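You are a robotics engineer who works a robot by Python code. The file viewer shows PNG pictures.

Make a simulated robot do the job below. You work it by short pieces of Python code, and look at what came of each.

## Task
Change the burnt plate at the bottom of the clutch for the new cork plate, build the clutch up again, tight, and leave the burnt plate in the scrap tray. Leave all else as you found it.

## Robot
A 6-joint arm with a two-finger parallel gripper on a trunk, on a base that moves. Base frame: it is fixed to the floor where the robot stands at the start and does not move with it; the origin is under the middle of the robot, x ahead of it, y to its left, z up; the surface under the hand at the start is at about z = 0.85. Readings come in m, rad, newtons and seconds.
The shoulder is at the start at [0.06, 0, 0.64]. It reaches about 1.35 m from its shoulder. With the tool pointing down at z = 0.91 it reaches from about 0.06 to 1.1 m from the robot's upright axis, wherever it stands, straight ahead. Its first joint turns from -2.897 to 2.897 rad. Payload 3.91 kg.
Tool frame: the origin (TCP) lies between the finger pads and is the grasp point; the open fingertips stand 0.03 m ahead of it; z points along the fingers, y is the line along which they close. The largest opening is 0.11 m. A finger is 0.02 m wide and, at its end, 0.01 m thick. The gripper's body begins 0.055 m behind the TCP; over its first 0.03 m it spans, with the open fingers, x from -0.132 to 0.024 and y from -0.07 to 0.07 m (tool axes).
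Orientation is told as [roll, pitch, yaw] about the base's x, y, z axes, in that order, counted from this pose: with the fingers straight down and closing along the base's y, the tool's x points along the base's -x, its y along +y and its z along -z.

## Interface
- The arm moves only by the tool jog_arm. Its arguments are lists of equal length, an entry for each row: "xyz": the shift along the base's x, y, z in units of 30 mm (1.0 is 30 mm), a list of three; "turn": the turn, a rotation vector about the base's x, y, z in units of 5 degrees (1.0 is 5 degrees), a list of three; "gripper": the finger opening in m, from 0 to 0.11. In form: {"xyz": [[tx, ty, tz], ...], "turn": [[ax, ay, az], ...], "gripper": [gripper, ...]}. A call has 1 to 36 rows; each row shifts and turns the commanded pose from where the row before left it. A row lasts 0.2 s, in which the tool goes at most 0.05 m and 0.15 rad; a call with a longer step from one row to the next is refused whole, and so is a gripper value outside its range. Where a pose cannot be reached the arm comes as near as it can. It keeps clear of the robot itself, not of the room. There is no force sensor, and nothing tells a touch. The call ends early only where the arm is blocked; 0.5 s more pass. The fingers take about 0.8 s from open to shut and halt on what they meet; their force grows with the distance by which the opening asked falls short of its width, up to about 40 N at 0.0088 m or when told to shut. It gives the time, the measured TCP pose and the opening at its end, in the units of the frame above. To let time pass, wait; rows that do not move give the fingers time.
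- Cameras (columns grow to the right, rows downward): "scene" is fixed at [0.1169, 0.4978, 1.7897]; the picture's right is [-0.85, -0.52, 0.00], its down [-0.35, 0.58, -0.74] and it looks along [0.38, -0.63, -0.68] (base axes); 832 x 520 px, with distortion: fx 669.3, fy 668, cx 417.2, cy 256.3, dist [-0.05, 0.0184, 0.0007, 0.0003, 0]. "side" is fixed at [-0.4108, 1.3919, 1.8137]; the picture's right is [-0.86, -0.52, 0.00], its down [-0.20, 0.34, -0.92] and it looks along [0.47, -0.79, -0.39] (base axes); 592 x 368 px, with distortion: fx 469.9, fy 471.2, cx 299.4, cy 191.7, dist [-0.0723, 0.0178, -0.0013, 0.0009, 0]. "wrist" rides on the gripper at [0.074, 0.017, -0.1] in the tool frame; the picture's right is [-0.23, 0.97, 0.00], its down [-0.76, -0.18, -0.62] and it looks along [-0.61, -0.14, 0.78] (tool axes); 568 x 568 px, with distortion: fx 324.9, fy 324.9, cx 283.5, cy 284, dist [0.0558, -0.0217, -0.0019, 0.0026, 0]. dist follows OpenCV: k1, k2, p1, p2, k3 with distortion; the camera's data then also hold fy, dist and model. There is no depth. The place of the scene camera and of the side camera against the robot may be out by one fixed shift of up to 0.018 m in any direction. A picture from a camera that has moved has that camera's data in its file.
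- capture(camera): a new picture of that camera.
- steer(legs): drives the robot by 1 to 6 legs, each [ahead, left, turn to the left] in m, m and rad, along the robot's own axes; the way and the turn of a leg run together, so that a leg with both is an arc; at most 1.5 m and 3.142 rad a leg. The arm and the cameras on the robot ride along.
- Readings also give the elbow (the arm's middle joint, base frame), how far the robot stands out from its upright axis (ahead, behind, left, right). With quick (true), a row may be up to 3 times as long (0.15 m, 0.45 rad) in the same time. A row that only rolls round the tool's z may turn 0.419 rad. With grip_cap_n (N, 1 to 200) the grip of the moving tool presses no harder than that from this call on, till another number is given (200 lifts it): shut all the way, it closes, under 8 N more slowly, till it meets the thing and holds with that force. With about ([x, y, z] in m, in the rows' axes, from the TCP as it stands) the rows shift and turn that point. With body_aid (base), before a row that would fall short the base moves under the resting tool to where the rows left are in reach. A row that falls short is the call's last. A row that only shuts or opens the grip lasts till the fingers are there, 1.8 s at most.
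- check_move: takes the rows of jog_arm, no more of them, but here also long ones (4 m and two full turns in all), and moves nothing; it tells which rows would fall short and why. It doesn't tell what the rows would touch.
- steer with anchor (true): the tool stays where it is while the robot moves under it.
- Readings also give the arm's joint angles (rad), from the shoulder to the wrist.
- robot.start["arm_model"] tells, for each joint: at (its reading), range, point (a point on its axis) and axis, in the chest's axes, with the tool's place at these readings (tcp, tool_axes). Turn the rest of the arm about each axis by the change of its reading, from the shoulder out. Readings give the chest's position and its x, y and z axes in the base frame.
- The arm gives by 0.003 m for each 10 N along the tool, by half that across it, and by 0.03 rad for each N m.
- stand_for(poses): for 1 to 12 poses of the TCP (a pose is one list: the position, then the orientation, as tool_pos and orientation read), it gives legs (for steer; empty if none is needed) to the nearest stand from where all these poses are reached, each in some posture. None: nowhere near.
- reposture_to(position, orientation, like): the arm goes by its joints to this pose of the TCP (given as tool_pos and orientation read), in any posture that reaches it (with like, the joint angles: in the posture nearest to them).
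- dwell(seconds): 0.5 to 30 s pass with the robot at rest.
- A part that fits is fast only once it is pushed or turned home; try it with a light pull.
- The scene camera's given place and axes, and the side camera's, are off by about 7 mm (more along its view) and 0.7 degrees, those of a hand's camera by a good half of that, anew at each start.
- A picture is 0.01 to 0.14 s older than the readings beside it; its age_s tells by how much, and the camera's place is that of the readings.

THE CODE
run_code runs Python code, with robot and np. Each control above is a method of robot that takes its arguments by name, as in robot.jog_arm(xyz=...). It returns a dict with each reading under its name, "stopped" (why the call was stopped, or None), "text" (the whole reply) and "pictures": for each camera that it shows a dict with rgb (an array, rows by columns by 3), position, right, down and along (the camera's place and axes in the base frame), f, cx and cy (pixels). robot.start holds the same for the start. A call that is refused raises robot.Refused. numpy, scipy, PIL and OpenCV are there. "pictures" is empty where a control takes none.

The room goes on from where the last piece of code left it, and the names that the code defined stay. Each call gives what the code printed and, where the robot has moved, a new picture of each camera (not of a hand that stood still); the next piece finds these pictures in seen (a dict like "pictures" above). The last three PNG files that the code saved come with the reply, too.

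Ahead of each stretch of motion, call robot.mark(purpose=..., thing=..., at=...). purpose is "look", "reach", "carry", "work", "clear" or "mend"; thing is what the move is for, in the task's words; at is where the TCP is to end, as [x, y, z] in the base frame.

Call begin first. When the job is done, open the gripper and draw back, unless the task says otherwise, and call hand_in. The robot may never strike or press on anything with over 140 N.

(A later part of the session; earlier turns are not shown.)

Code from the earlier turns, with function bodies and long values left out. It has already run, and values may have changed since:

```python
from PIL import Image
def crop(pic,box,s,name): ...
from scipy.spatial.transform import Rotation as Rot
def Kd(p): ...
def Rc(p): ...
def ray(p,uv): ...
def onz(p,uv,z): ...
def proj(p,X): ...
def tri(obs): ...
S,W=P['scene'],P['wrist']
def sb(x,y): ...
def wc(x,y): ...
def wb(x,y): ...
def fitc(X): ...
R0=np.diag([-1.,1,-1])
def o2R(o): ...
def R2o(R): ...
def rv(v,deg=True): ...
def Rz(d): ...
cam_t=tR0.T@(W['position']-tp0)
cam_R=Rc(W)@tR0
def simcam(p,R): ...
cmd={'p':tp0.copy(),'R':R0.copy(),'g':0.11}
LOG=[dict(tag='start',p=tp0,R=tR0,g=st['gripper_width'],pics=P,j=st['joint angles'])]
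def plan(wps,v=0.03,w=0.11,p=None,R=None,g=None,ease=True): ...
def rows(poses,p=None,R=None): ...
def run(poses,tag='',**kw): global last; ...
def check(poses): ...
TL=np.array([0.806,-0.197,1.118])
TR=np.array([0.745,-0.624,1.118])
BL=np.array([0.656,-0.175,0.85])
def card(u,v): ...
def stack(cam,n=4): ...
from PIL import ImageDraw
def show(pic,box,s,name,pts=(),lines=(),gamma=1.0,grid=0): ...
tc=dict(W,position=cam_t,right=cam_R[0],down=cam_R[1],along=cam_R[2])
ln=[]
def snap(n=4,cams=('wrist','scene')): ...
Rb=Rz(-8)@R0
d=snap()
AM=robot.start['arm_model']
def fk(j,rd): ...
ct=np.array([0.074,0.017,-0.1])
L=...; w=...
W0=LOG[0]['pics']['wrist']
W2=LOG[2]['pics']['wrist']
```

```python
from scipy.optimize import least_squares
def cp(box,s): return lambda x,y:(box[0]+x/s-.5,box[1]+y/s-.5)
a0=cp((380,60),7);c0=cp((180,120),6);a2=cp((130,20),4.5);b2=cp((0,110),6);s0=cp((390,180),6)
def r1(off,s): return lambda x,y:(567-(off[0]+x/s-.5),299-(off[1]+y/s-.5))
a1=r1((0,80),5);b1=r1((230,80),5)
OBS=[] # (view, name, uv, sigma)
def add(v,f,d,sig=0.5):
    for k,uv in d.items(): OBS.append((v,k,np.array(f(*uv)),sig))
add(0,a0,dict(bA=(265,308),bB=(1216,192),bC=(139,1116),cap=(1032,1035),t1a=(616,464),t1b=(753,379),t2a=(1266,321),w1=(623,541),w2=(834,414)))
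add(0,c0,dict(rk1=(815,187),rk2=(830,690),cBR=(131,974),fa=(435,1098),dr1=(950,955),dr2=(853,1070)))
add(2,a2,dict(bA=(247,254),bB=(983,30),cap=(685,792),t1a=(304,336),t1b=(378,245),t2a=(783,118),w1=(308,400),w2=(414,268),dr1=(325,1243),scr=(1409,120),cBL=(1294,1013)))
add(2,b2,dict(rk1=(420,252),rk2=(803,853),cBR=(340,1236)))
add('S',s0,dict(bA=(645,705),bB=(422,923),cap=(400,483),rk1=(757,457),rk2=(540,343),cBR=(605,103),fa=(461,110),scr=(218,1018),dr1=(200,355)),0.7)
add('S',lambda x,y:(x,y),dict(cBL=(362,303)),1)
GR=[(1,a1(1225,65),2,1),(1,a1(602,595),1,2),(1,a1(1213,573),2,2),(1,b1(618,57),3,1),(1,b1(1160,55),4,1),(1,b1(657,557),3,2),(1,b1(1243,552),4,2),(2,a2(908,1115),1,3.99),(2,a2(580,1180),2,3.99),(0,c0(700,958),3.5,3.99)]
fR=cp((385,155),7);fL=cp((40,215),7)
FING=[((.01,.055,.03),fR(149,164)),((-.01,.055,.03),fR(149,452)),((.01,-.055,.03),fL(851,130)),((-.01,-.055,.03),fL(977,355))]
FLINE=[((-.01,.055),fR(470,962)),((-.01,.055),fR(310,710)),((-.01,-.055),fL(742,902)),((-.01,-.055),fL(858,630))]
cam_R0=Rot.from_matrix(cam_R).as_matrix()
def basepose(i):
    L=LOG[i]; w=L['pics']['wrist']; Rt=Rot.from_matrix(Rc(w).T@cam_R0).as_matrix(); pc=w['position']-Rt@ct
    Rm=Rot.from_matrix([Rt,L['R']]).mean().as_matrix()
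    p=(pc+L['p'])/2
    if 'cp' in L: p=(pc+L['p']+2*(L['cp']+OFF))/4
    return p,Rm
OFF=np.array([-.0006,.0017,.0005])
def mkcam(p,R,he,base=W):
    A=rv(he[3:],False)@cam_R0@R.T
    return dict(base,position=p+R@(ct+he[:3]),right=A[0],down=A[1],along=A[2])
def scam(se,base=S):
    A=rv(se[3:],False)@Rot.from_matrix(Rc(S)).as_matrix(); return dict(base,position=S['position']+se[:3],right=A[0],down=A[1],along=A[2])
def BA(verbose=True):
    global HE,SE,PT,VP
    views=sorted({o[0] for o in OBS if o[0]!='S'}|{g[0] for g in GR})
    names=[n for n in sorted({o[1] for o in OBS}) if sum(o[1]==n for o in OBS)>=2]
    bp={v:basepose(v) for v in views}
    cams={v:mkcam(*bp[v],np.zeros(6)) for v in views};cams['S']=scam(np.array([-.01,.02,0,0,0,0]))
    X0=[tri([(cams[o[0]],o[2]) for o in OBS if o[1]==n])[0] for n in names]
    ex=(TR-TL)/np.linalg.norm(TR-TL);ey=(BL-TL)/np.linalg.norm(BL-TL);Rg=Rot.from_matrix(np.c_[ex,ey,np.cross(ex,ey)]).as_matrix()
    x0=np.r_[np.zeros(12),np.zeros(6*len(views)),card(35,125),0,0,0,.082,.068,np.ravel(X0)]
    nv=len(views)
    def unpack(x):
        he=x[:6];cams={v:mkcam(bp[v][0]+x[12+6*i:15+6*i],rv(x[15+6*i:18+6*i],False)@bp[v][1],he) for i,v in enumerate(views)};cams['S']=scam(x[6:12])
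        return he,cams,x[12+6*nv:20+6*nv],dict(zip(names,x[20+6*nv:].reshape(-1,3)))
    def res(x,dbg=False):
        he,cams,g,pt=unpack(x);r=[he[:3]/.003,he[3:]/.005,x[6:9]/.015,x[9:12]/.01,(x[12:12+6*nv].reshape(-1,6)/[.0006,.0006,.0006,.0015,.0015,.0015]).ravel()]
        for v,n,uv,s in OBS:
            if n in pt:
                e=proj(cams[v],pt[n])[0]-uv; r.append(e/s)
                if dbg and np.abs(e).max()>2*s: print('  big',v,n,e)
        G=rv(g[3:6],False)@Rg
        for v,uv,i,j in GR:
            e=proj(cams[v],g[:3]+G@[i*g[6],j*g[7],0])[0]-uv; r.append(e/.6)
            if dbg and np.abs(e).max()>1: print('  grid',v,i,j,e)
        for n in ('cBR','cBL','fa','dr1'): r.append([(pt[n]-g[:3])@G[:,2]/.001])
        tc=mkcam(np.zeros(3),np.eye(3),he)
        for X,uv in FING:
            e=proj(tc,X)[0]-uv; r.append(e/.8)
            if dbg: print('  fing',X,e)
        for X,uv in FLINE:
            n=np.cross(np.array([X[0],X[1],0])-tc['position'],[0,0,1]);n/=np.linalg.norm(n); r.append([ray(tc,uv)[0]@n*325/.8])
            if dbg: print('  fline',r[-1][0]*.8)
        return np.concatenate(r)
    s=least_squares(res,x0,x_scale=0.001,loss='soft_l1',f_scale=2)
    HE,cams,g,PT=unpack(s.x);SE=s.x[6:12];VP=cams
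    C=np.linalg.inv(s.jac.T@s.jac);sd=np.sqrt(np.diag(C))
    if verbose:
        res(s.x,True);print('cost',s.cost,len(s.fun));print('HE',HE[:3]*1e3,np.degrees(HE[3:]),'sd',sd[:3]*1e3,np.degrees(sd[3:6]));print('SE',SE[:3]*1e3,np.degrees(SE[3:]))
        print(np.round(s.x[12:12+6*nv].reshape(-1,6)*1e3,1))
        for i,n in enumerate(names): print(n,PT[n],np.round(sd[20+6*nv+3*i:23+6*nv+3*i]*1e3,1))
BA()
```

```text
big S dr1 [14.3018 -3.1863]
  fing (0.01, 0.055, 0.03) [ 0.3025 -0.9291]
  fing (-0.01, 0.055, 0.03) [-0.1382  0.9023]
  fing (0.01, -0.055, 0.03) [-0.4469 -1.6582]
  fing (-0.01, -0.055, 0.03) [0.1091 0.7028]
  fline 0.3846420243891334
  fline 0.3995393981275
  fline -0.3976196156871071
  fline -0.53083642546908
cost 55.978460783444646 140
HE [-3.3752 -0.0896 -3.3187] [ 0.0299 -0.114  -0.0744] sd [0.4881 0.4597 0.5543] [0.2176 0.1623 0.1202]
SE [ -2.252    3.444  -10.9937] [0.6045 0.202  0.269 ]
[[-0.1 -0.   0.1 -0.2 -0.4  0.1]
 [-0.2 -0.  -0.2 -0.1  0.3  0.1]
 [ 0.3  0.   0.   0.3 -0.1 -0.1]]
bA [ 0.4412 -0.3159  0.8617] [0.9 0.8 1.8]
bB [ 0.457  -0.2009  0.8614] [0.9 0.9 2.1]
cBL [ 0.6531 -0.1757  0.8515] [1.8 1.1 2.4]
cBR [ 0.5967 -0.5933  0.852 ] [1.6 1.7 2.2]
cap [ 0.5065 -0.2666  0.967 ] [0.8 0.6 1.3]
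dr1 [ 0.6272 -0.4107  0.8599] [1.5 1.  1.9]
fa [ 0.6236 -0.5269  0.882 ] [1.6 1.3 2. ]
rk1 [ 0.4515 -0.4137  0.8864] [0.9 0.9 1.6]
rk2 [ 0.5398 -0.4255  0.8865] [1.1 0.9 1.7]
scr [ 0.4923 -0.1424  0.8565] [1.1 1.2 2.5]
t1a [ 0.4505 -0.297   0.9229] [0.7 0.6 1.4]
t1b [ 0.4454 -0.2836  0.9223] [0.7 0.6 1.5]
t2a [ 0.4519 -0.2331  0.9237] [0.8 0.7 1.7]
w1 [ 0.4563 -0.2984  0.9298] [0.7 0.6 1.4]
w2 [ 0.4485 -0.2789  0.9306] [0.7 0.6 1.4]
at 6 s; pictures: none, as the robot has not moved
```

```python
OBS[:]=[o for o in OBS if not(o[0]=='S' and o[1]=='dr1')]
BA(False);print(HE*1e3,PT['cap'])
from scipy.ndimage import map_coordinates, gaussian_filter
def circ(c,r,z,a=None):
    a=np.radians(np.arange(0,361,4)) if a is None else np.radians(a); return np.c_[c[0]+r*np.cos(a),c[1]+r*np.sin(a),np.full(len(a),z)]
def edges(cam,rgb,c,r,z,ang,rng=2.0,fn=None,sign=0):
    a=np.array(ang,float);u=proj(cam,circ(c,r,z,a));u2=proj(cam,circ(c,r,z,a+.5));t=u2-u;n=np.c_[t[:,1],-t[:,0]];n/=np.linalg.norm(n,axis=1)[:,None]
    o=proj(cam,circ(c,r+.001,z,a))-u;n*=np.sign((o*n).sum(1))[:,None]
    s=np.arange(-rng,rng+.01,.1);pts=u[:,None]+s[None,:,None]*n[:,None]
    img=rgb.astype(float); img=img if fn is None else fn(img)[...,None]
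    pr=np.stack([map_coordinates(gaussian_filter(img[...,k],.6),[pts[...,1],pts[...,0]],order=3,mode='nearest') for k in range(img.shape[2])],-1)
    g=np.gradient(pr,axis=1);g=np.linalg.norm(g,axis=2) if sign==0 else sign*g[...,0]
    k=g.argmax(1);ok=(k>0)&(k<len(s)-1)
    return pts[np.arange(len(a)),k][ok]
def fitcirc(sets,c,r,z,fixz=False,fixc=False,fixr=False):
    def f(x):
        return np.concatenate([(np.linalg.norm(onz(cam,uv,z if fixz else x[3])[:,:2]-(c if fixc else x[:2]),axis=1)-(r if fixr else x[2])) for cam,uv in sets])*1e3
    s=least_squares(f,[c[0],c[1],r,z],loss='soft_l1',f_scale=.3,x_scale=.001);return s.x,np.std(s.fun)
V0=dict(VP[0],rgb=W0['rgb']);V2=dict(VP[2],rgb=W2['rgb'])
C=PT['cap'][:2].copy()
blue=lambda im:im[...,2]-im[...,0]
for nm,r,z,sg,a0_,a2_ in (('blueout',.055,.93,-1,list(range(170,250,4))+list(range(0,50,4)),range(0,360,4)),('bluein',.046,.93,1,list(range(180,250,4)),range(0,360,4))):
    c=C
    for it,rg in enumerate((5,3,2)):
        x,e=fitcirc([(V0,edges(V0,V0['rgb'],c,r,z,a0_,rg,blue,sg)),(V2,edges(V2,V2['rgb'],c,r,z,a2_,rg,blue,sg))],c,r,z);c,r,z=x[:2],x[2],x[3]
    print(nm,x,e)
def pol(cam,uv,z,c=None):
    X=onz(cam,uv,z)[:,:2]-(C if c is None else c);return np.c_[np.linalg.norm(X,axis=1)*1e3,np.degrees(np.arctan2(X[:,1],X[:,0]))].round(1).tolist()
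print('tabs',pol(V2,[a2(*p) for p in ((304,336),(378,245),(783,118),(895,157),(1133,507),(1139,605),(990,925),(918,975),(625,1037),(545,1017),(298,808),(265,720))],.923))
print('walls',pol(V2,[a2(*p) for p in ((308,400),(414,268),(746,168),(916,228),(1111,660),(887,988),(650,1040),(535,1008),(332,848),(268,712))],.930))
print('wallin',pol(V2,[a2(*p) for p in ((336,421),(433,303),(746,211),(897,264),(1085,658))],.930))
print('cork in',pol(V2,[a2(*p) for p in ((690,330),(397,620),(980,620),(690,928))],.925))
print('hub',pol(V2,[a2(*p) for p in ((690,372),(422,640),(958,640),(690,912))],.926))
print('gear',pol(V2,[a2(*p) for p in ((690,510),(505,680),(870,680),(690,866))],.936))
print('nut',pol(V2,[a2(*p) for p in ((690,630),(575,735),(801,735))],.951))
print('cap',pol(V2,[a2(*p) for p in ((614,780),(758,780),(686,852))],.965))
mod=[(.0605,.930),(.055,.930),(.046,.930),(.0385,.926),(.0255,.936),(.015,.951),(.015,.939),(.009,.967),(.009,.952)]
show(V2,(170,35,400,265),6,'a.png',lines=[proj(V2,circ(C,r,z)) for r,z in mod],gamma=.8)
show(V0,(400,90,568,250),8,'b.png',lines=[proj(V0,circ(C,r,z)) for r,z in mod],gamma=.8);
```

```text
[-3.3437 -0.0049 -3.2665  0.9932 -1.5226 -1.144 ] [ 0.5066 -0.2666  0.9668]
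blueout [ 0.5069 -0.2665  0.0549  0.9287] 0.41879698692936423
bluein [ 0.507  -0.2664  0.0469  0.9275] 0.14045366319191085
tabs [[63.8, -151.6], [63.5, -164.6], [64.2, 148.5], [64.5, 136.0], [64.4, 87.8], [64.8, 76.0], [65.3, 28.6], [64.6, 16.0], [64.5, -30.9], [64.3, -43.6], [64.2, -91.5], [63.5, -104.1]]
walls [[59.5, -147.8], [59.2, -167.8], [59.4, 152.0], [59.8, 131.6], [59.8, 71.6], [59.7, 12.3], [60.0, -27.2], [59.1, -46.5], [59.9, -86.6], [60.4, -107.4]]
wallin [[55.6, -147.9], [55.3, -167.4], [55.4, 151.4], [55.8, 131.7], [56.2, 72.1]]
cork in [[42.4, 158.0], [41.7, -121.3], [42.3, 78.3], [41.3, -20.5]]
hub [[38.0, 157.9], [37.9, -118.6], [39.0, 75.6], [37.9, -20.4]]
gear [[24.3, 157.4], [25.2, -117.6], [25.6, 74.7], [25.0, -20.0]]
nut [[14.3, 156.5], [14.6, -115.0], [15.2, 72.1]]
cap [[8.9, -116.2], [9.0, 73.3], [8.8, -21.0]]
at 6 s; pictures: a.png, b.png
```

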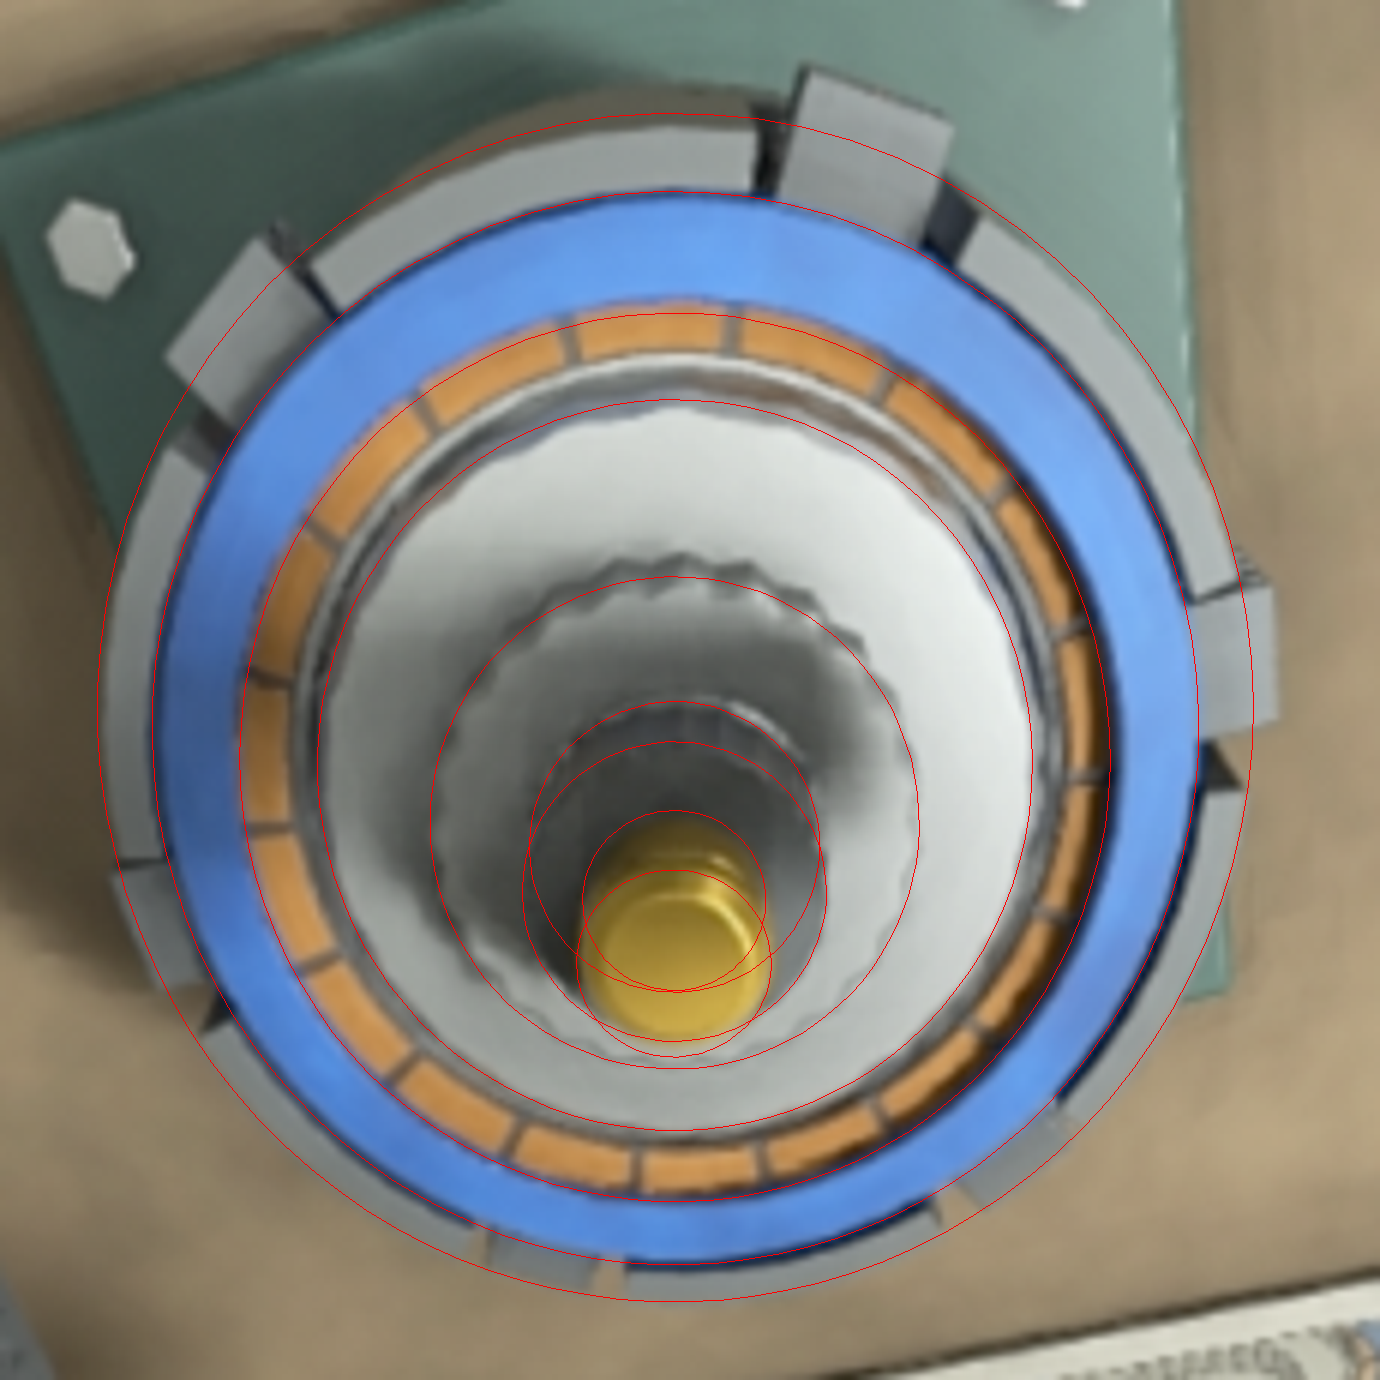

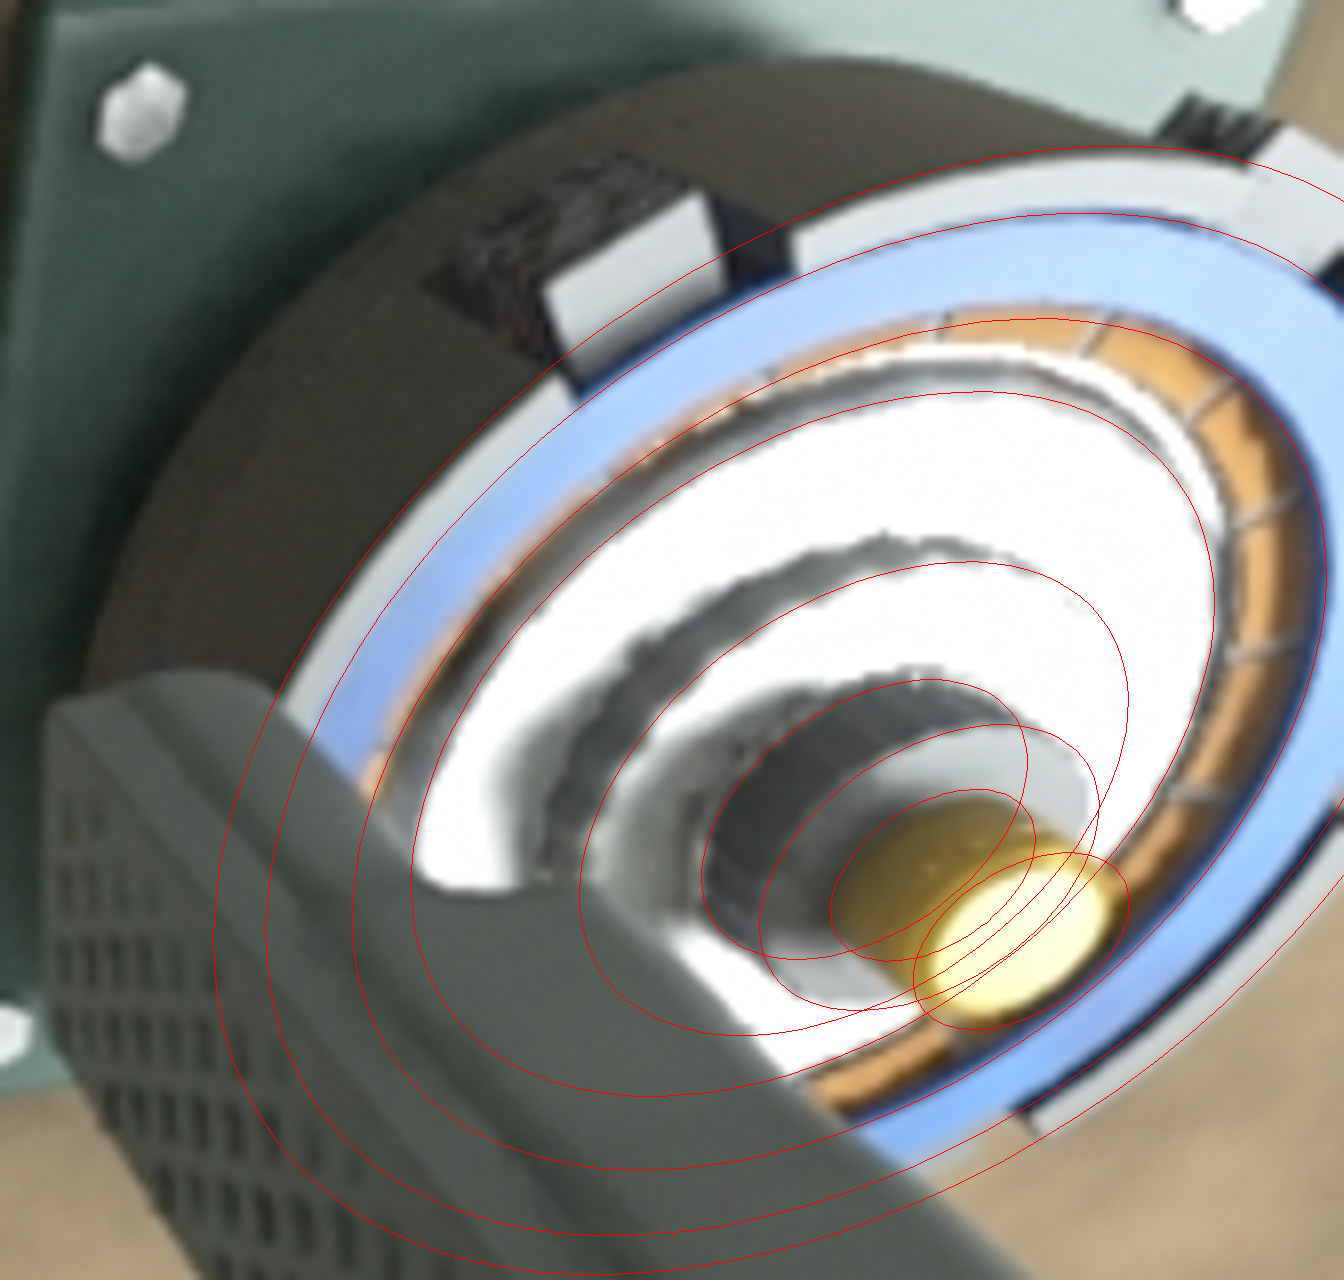

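```python
C=np.array([0.5068,-0.2665])
SC=scam(SE)
sa=cp((310,330),6)
print('board',onz(SC,[sa(*p) for p in ((95,668),(695,98),(967,272),(375,893))],.856))
print('cups',onz(SC,[sa(*p) for p in ((846,272),(758,363),(665,456),(571,553),(472,656),(367,760))],.860))
print('peg',onz(SC,[sa(225,648)],.864))
print('rails',onz(SC,[sa(*p) for p in ((640,150),(655,134),(768,212),(754,226),(517,262),(533,246),(655,328),(640,342))],.862))
print('tray',onz(SC,[(197,319),(270,263),(330,300),(256,361)],0.865))
print('edge',onz(SC,[sa(465,958),sa(1078,297),s0(1258,480),s0(705,1078)],.85))
print('W2 board',onz(V2,[a2(1368,175),(441,0),(567,20),(475,43),(490,41)],.856))
# new plate: plane from start view, outline from view 2
X=onz(V0,[c0(727,190),c0(760,600),c0(778,900)],.93);print(X)
u=np.array([np.cos(np.radians(-7.8)),np.sin(np.radians(-7.8)),0]);v=np.array([-u[1],u[0],0])
def onplane(cam,uv,p0,n):
    r=ray(cam,uv);t=((p0-cam['position'])@n)/(r@n);return cam['position']+r*t[:,None]
print('plate v from W0',[(tri([(V0,c0(*a)),(V2,b2(*b))])) for a,b in (((727,125),(60,180)),((778,922),(375,1177)))])
p0=tri([(V0,c0(778,922)),(V2,b2(375,1177))])[0]
inn=onplane(V2,[b2(*p) for p in ((370,372),(280,353),(185,395),(130,495),(137,625),(175,765),(255,890),(357,978),(458,1020),(550,1023),(620,990),(660,928),(675,848))],p0,v)
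c,r,e=fitc(np.c_[inn@u,inn[:,2]]);print(c,r,e,p0@v)
tb=onplane(V2,[b2(*p) for p in ((18,197),(105,162),(322,1157),(430,1195),(0,625),(0,760))],p0,v)
q=np.c_[tb@u,tb[:,2]]-c;print(np.linalg.norm(q,axis=1),np.degrees(np.arctan2(q[:,1],q[:,0])))
show(V2,(410,0,568,90),8,'a.png',grid=10);
```

```text
board [[ 0.5311  0.0984  0.856 ]
 [ 0.4972 -0.1478  0.856 ]
 [ 0.3987 -0.1345  0.856 ]
 [ 0.4328  0.1123  0.856 ]]
cups [[ 0.4266 -0.1137  0.86  ]
 [ 0.4319 -0.0738  0.86  ]
 [ 0.4377 -0.0341  0.86  ]
 [ 0.443   0.0052  0.86  ]
 [ 0.4481  0.0452  0.86  ]
 [ 0.4541  0.0846  0.86  ]]
peg [[0.5024 0.0792 0.864 ]]
rails [[ 0.4982 -0.1187  0.862 ]
 [ 0.4976 -0.126   0.862 ]
 [ 0.4553 -0.1189  0.862 ]
 [ 0.4562 -0.1125  0.862 ]
 [ 0.5066 -0.0662  0.862 ]
 [ 0.5058 -0.0733  0.862 ]
 [ 0.4616 -0.0675  0.862 ]
 [ 0.4626 -0.0613  0.862 ]]
tray [[ 0.8799  0.0263  0.865 ]
 [ 0.8641 -0.158   0.865 ]
 [ 0.702  -0.1409  0.865 ]
 [ 0.7232  0.0415  0.865 ]]
edge [[ 0.4059  0.1125  0.85  ]
 [ 0.3695 -0.1475  0.85  ]
 [ 0.3158 -0.5303  0.85  ]
 [ 0.3625 -0.2019  0.85  ]]
W2 board [[ 0.4972 -0.1487  0.856 ]
 [ 0.4672 -0.1417  0.856 ]
 [ 0.5085 -0.0656  0.856 ]
 [ 0.499  -0.1218  0.856 ]
 [ 0.5016 -0.1124  0.856 ]]
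[[ 0.4358 -0.4264  0.93  ]
 [ 0.496  -0.4331  0.93  ]
 [ 0.5528 -0.4405  0.93  ]]
plate v from W0 [(array([ 0.4315, -0.4248,  0.9143]), [array([ 0.1, -0.9]), array([0.4, 1.1])]), (array([ 0.5265, -0.4383,  0.9698]), [array([-0., -1.]), array([0.2, 1.3])])]
[0.5489 0.9127] 0.04245937328210641 0.00035337634780613163 -0.3627987330127391
[0.0649 0.0646 0.065  0.0649 0.0567 0.0612] [ 173.4458 -173.9813   67.1773   53.9233  126.8615  113.7885]
at 6 s; pictures: a.png
```

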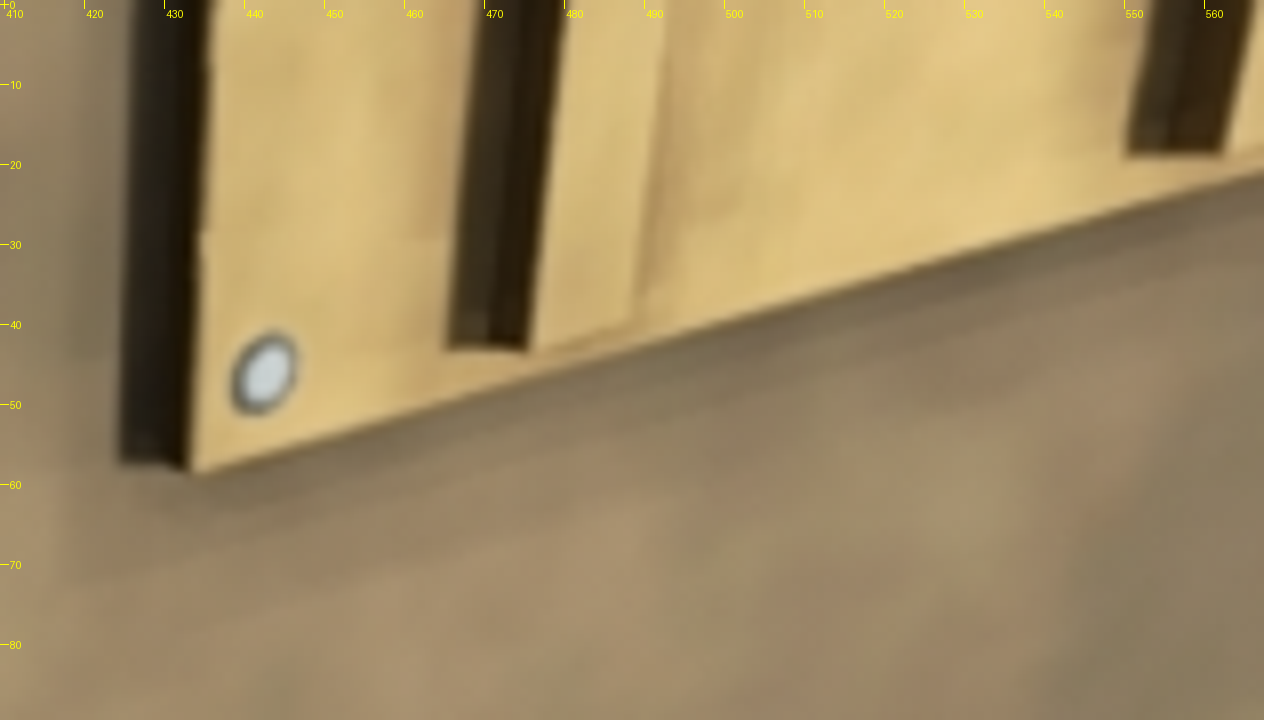

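```python
def T(x,y=None,z=None):
    a=np.array(x,float) if y is None else (np.array([x[0],x[1],y]) if z is None else np.array([x,y,z]))
    return a-OFF
def hold(g,n=1,after=None):
    p,R,_=after[-1] if after else (cmd['p'],cmd['R'],0); return [(p.copy(),R.copy(),g)]*n
def nxt(ps,wps,**kw):
    return ps+(plan(wps,p=ps[-1][0],R=ps[-1][1],g=ps[-1][2],**kw) if ps else plan(wps,**kw))
robot.mark(purpose='reach',thing='brass cap',at=T(C,.984).tolist())
ps=plan([(T(C,.984),Rb,.045)],v=.014)
ps+=hold(0,1,ps)
r=run(ps,'grip cap')
d=snap(2); show(d['wrist'],(190,110,400,320),5,'a.png',gamma=.7)
robot.mark(purpose='work',thing='brass cap',at=T(C,.992).tolist())
r=run(plan([(T(C,.992),Rb,0)],v=.003,ease=False),'pull cap')
d=snap(2); show(d['wrist'],(190,110,400,320),5,'b.png',gamma=.7)
show(d['scene'],(400,200,520,330),8,'c.png',gamma=.7);
```

```text
3 grip cap t 8.0 pos [ 0.5059 -0.2666  0.9853] err mm [-1.5  1.6  1.8] rot err deg [ 0.19  0.15 -0.08] grip 0.0171 stopped None j [ 0.54 -0.13  0.    1.86  0.    1.41 -0.4 ]
4 pull cap t 9.0 pos [ 0.5066 -0.2652  0.9925] err mm [-0.8  3.   1. ] rot err deg [ 0.19  0.15 -0.08] grip 0.0171 stopped None j [ 0.54 -0.13  0.    1.85  0.    1.43 -0.4 ]
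at 9 s; pictures: scene, wrist, side, a.png, b.png, c.png
```

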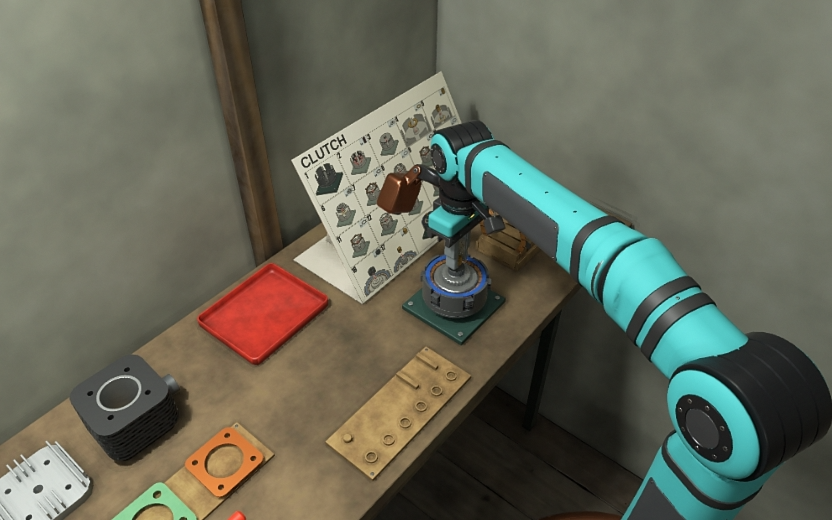

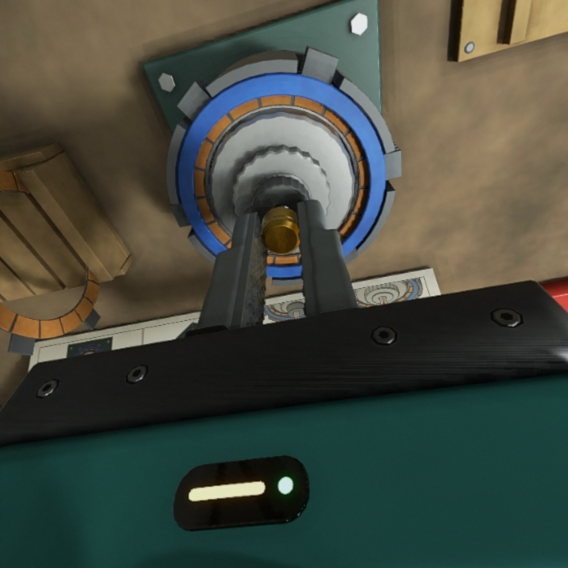

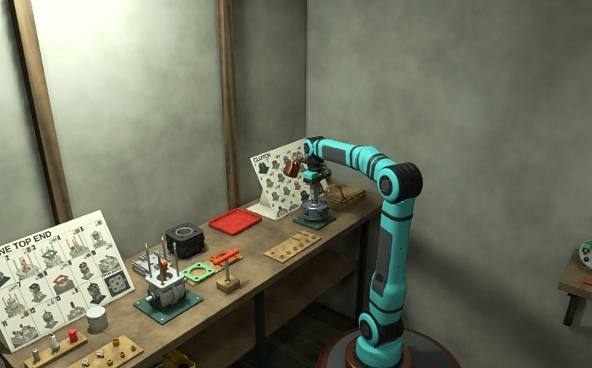

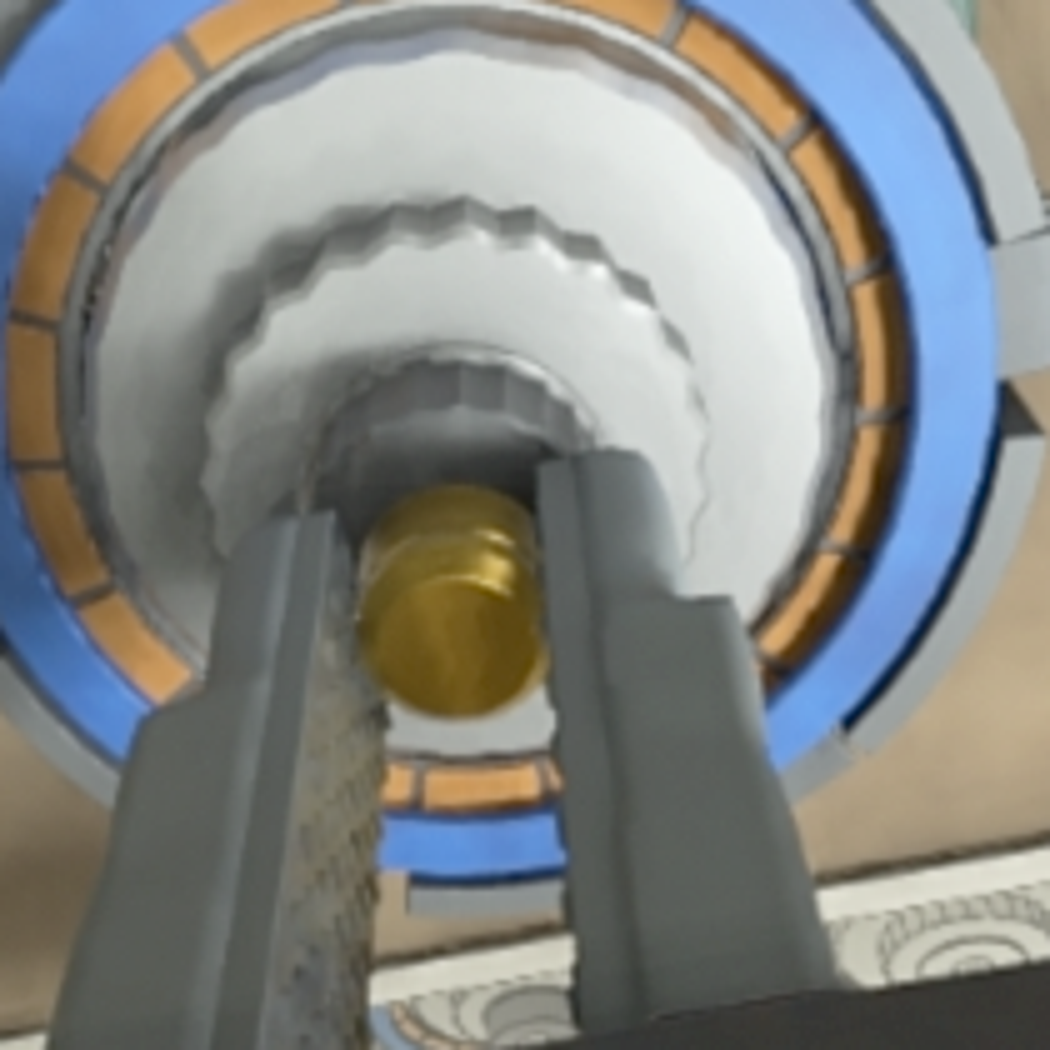

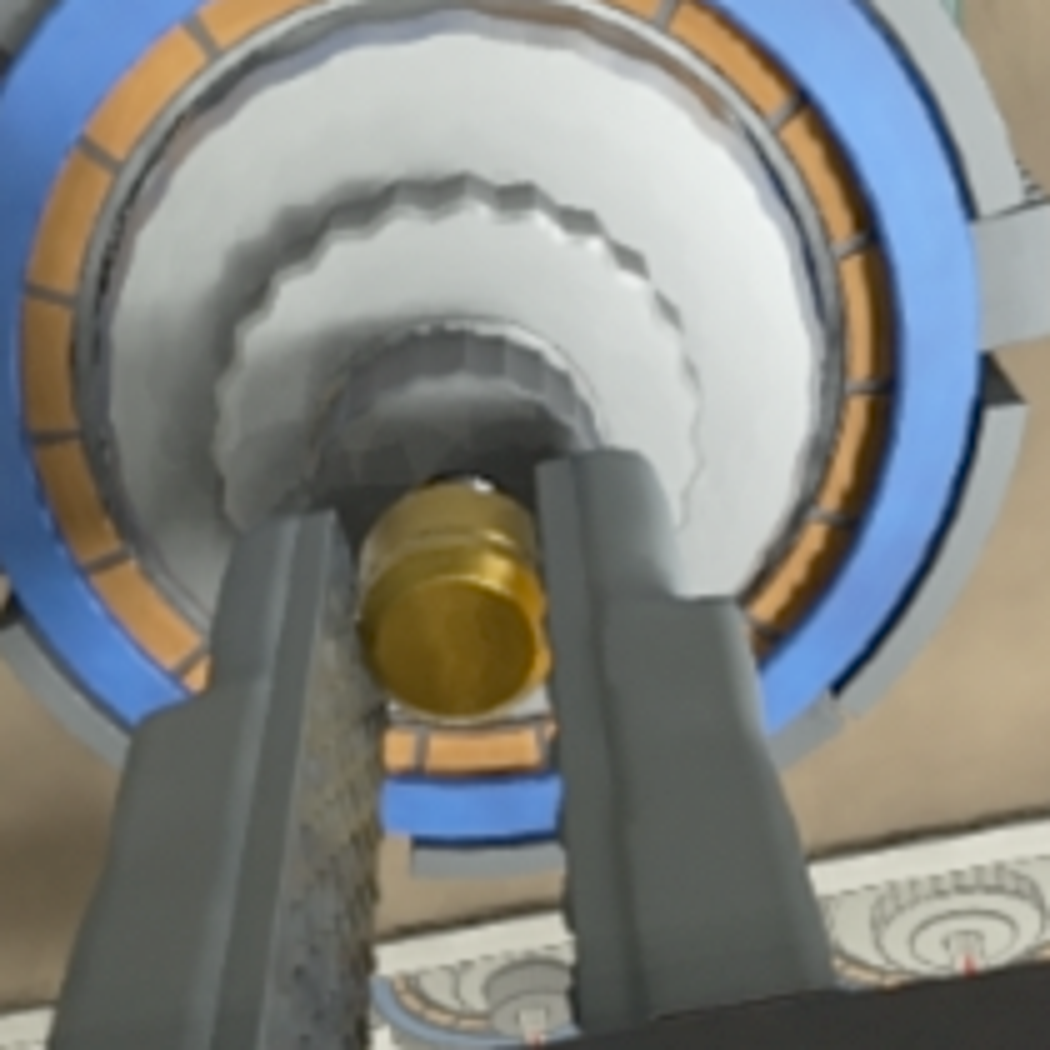

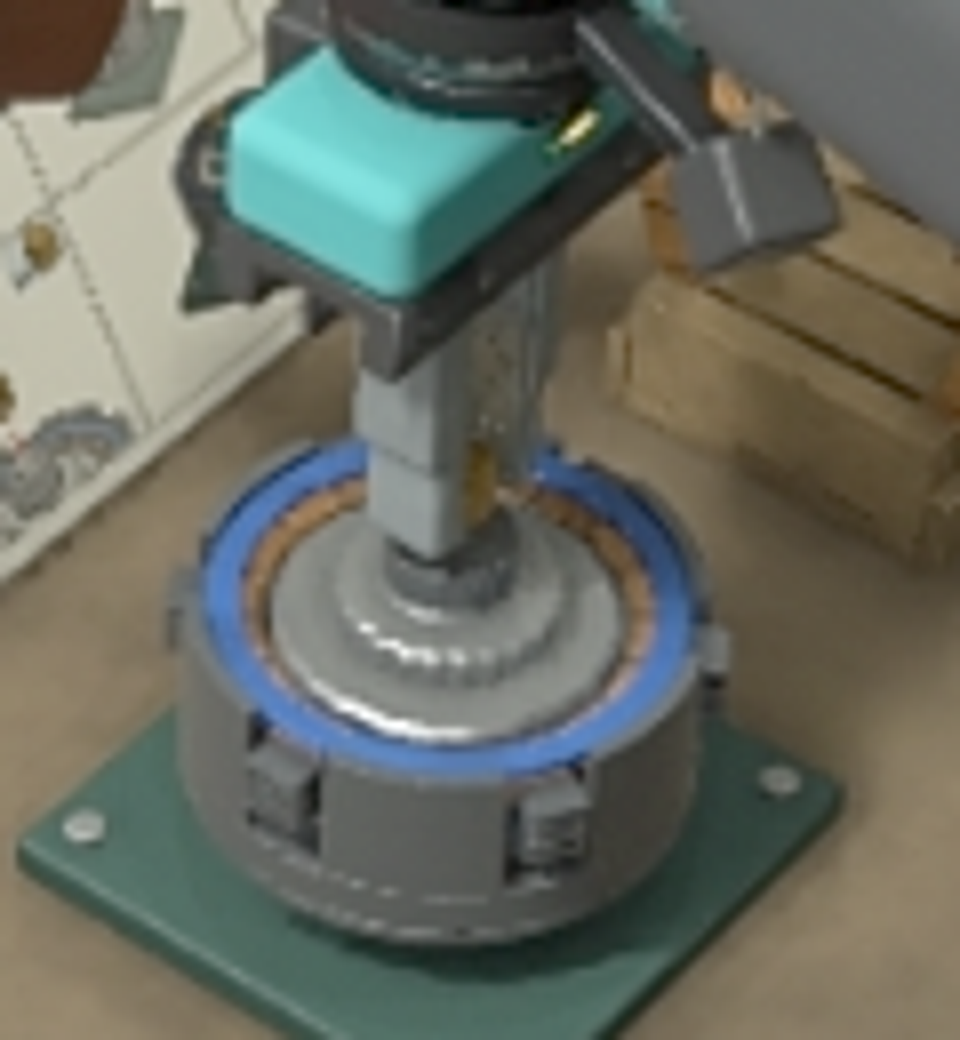

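```python
def B(a,b): return (a*u+b*v)[:2]
Pcap=B(.487,.112);print(Pcap)
robot.mark(purpose='carry',thing='brass cap',at=T(Pcap,.888).tolist())
mid=C+(Pcap-C)*.12;mid2=C+(Pcap-C)*.9
ps=plan([(T(C,1.012),Rb,0),(T(mid,1.02),Rb,0),(T(mid2,.945),Rb,0),(T(Pcap,.915),Rb,0)],v=.028)
r=run(ps,'cap over board')
d=snap(3); show(d['wrist'],(0,0,568,340),2.6,'a.png',gamma=.8,grid=20);
```

```text
[0.4977 0.0449]
5 cap over board t 12.8 pos [0.4975 0.0454 0.9158] err mm [-0.8  2.2  1.3] rot err deg [ 0.19  0.15 -0.08] grip 0.0171 stopped None j [-0.1  -0.25  0.    2.09  0.    1.3   0.25]
at 13 s; pictures: scene, wrist, side, a.png
```

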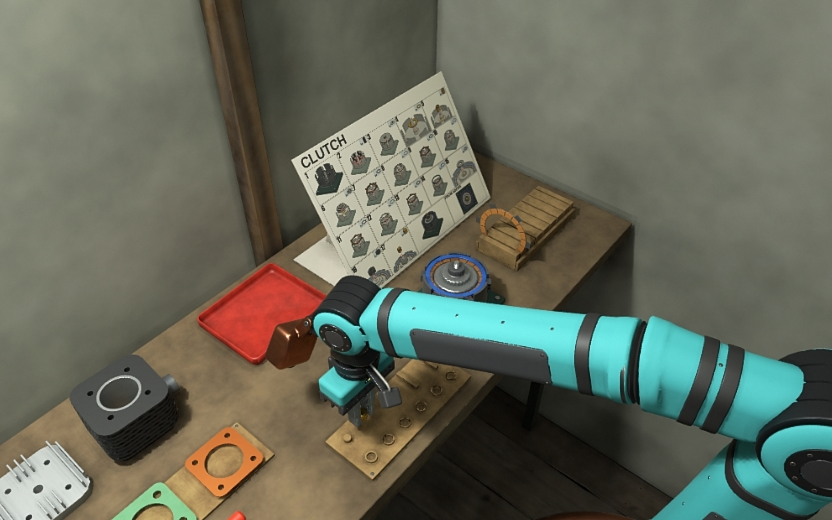

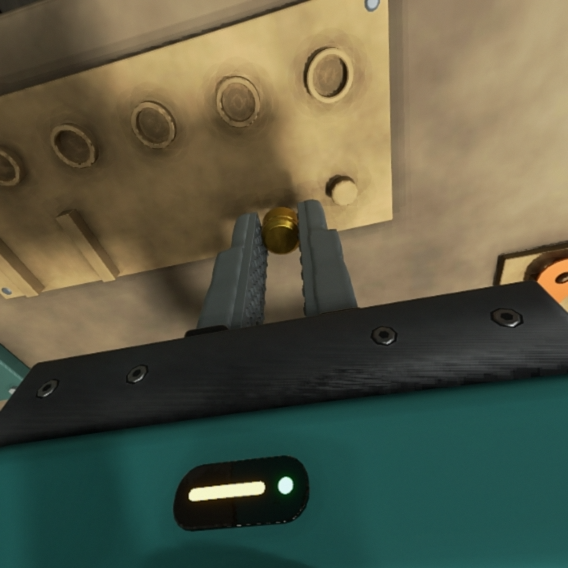

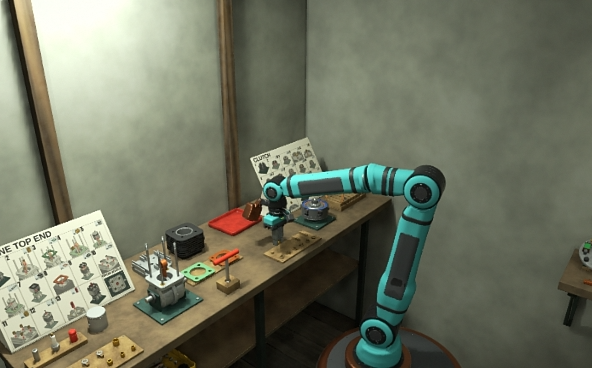

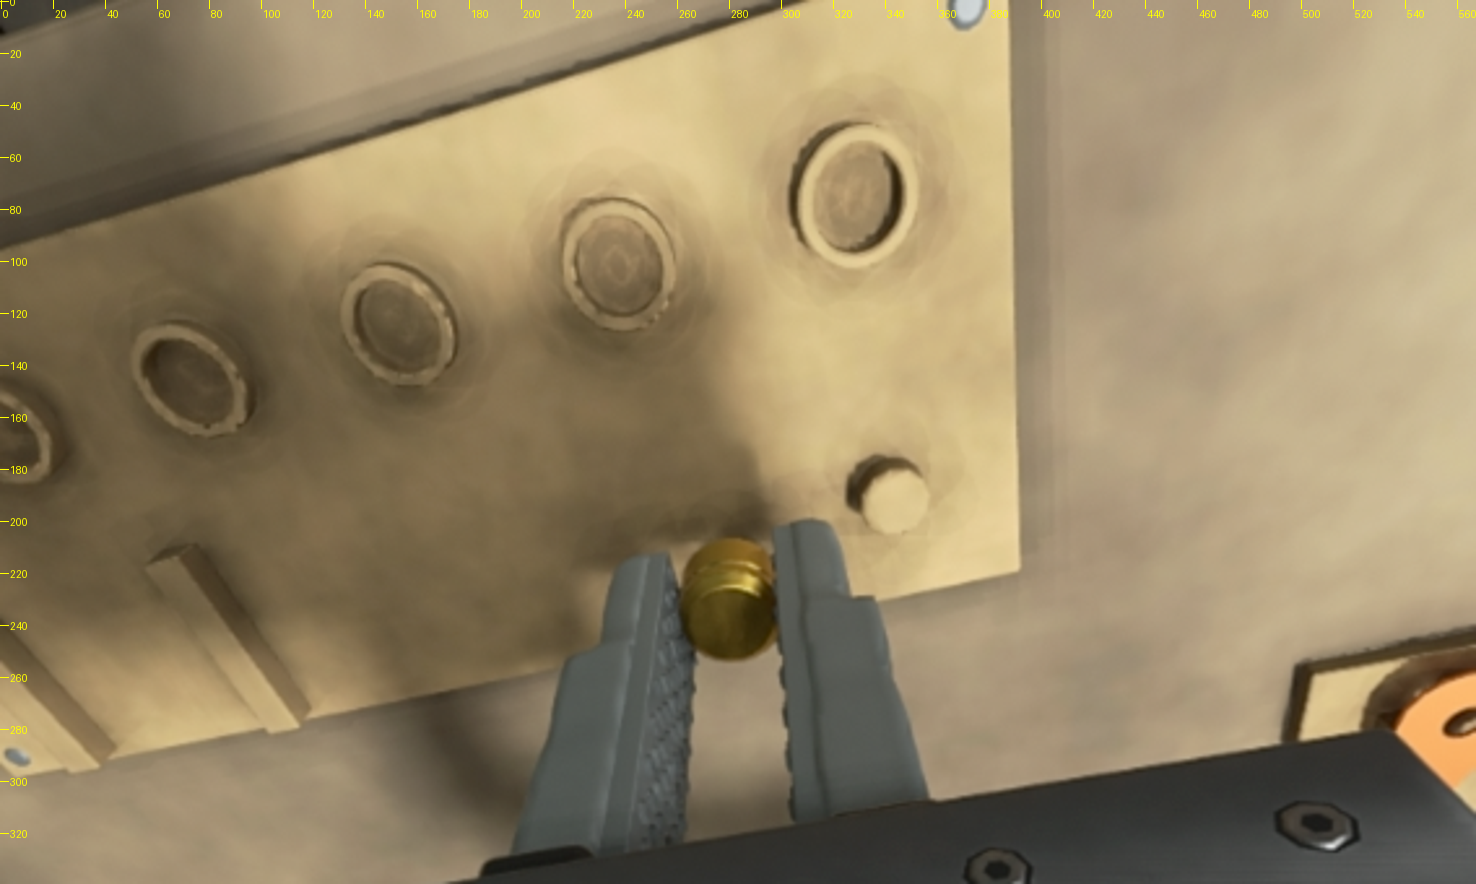

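```python
a5=cp((0,0),2.6)
add(5,a5,dict(scr=(17,756),cup6=(857,195),cup5=(620,264),cup4=(400,323),cup3=(191,380),peg=(895,499),bc=(1020,570),r2b=(300,727),r2a=(270,733),r1b=(100,768)))
add('S',sa,dict(cup6=(367,760),cup5=(472,656),cup4=(571,553),cup3=(665,456),peg=(225,648),bc=(95,668)),.6)
a2b=cp((410,0),8)
add(2,a2b,dict(r1a=(530,353),r1b=(633,322),r2a=(1222,157)))
OBS[:]=[o for o in OBS if not(o[0]==2 and o[1]=='scr')]
add(2,a2b,dict(scr=(264,373)),.3)
f3=cp((190,110),5)
FING+= [((.0095,.00855,.03),f3(536,465)),((.0095,-.00855,.03),f3(336,509))]
FING[:4]=[((np.sign(X[0])*.0095,X[1],X[2]),uv) for X,uv in FING[:4]]
FLINE[:]=[((-.0095,X[1]),uv) for X,uv in FLINE]
BA()
```

```text
fing (np.float64(0.0095), 0.055, 0.03) [0.3156 0.2664]
  fing (np.float64(-0.0095), 0.055, 0.03) [-0.1156 -0.0993]
  fing (np.float64(0.0095), -0.055, 0.03) [ 0.1942 -0.7827]
  fing (np.float64(-0.0095), -0.055, 0.03) [-0.1805 -0.2077]
  fing (0.0095, 0.00855, 0.03) [-1.1152  0.7292]
  fing (0.0095, -0.00855, 0.03) [1.2138 0.2371]
  fline 0.0007820538098026235
  fline -0.020052214753896413
  fline 0.2640982890807652
  fline 0.08476712887461323
cost 10.69347896100382 182
HE [-3.1374  0.0389 -3.2658] [ 0.1322 -0.0808 -0.0628] sd [0.4704 0.4189 0.5214] [0.2084 0.1519 0.091 ]
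SE [-3.3985  4.2333 -6.5936] [0.7289 0.2616 0.4439]
[[-0.2  0.   0.  -0.3 -0.2  0.4]
 [-0.2 -0.  -0.1 -0.2  0.3  0.1]
 [ 0.3  0.   0.   0.2 -0.  -0. ]
 [ 0.1  0.   0.1 -0.1 -0.  -0.1]]
bA [ 0.4414 -0.3162  0.8615] [0.8 0.7 1.4]
bB [ 0.4572 -0.201   0.861 ] [0.7 0.8 1.5]
bc [0.5317 0.0976 0.854 ] [1.6 0.8 2.5]
cBL [ 0.6534 -0.1758  0.8515] [1.5 1.  1.8]
cBR [ 0.5967 -0.5933  0.8526] [1.5 1.5 2. ]
cap [ 0.5066 -0.2667  0.9668] [0.6 0.5 1. ]
cup3 [ 0.4378 -0.0348  0.8591] [0.7 2.4 3.6]
cup4 [0.443  0.0052 0.8592] [0.7 1.9 4.3]
cup5 [0.4487 0.044  0.8574] [0.8 0.9 3.5]
cup6 [0.4539 0.0834 0.8576] [0.8 0.7 2.6]
dr1 [ 0.6268 -0.411   0.861 ] [1.3 0.9 1.6]
fa [ 0.6237 -0.5269  0.8824] [1.5 1.2 1.8]
peg [0.5045 0.0767 0.8584] [1.5 0.7 2.9]
r1b [ 0.499  -0.1166  0.8632] [0.7 0.8 0.8]
r2a [ 0.5051 -0.073   0.863 ] [0.7 0.8 0.9]
rk1 [ 0.4516 -0.4139  0.8865] [0.8 0.8 1.3]
rk2 [ 0.54   -0.4257  0.8867] [1.  0.9 1.5]
scr [ 0.4927 -0.1421  0.8548] [0.7 0.8 0.8]
t1a [ 0.4505 -0.2972  0.9228] [0.6 0.6 1.2]
t1b [ 0.4455 -0.2838  0.9221] [0.6 0.6 1.2]
t2a [ 0.4519 -0.2332  0.9235] [0.6 0.6 1.3]
w1 [ 0.4564 -0.2985  0.9297] [0.6 0.6 1.1]
w2 [ 0.4486 -0.2791  0.9305] [0.6 0.6 1.2]
at 13 s; pictures: none, as the robot has not moved
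```

```python
Pcap=B(.487,.105)
robot.mark(purpose='carry',thing='brass cap',at=T(Pcap,.886).tolist())
ps=plan([(T(Pcap,.886),Rb,0)],v=.01)
ps+=hold(0,1,ps)+hold(.028,2,ps)
r=run(ps,'set cap'); snap(2)
robot.mark(purpose='reach',thing='clutch nut',at=T(C,.9705).tolist())
def Y(d): return Rz(d)@R0
ps=plan([(T(Pcap,.915),Rb,.028),(T(Pcap+(C-Pcap)*.2,.985),Y(-40),.05),(T(Pcap+(C-Pcap)*.65,1.025),Y(-120),.09),(T(C,1.015),Y(-188),.09)],v=.03,w=.14)
print(len(ps));check(ps[:36])
r=run(ps,'above nut')
d=snap(3); show(d['wrist'],(130,0,450,300),4.5,'a.png',gamma=.8,grid=20);
```

```text
6 set cap t 14.7 pos [0.4956 0.0377 0.888 ] err mm [-1.7  1.5  2.5] rot err deg [ 0.08  0.16 -0.14] grip 0.0278 stopped None j [-0.09 -0.24  0.    2.14  0.    1.24  0.23]
25
every row is in reach
7 above nut t 20.9 pos [ 0.5076 -0.2648  1.0162] err mm [0.2 3.4 1.7] rot err deg [-0.14 -0.15  0.06] grip 0.09 stopped None j [ 0.54 -0.13  0.    1.81  0.    1.46  2.75]
at 21 s; pictures: scene, wrist, side, a.png
```

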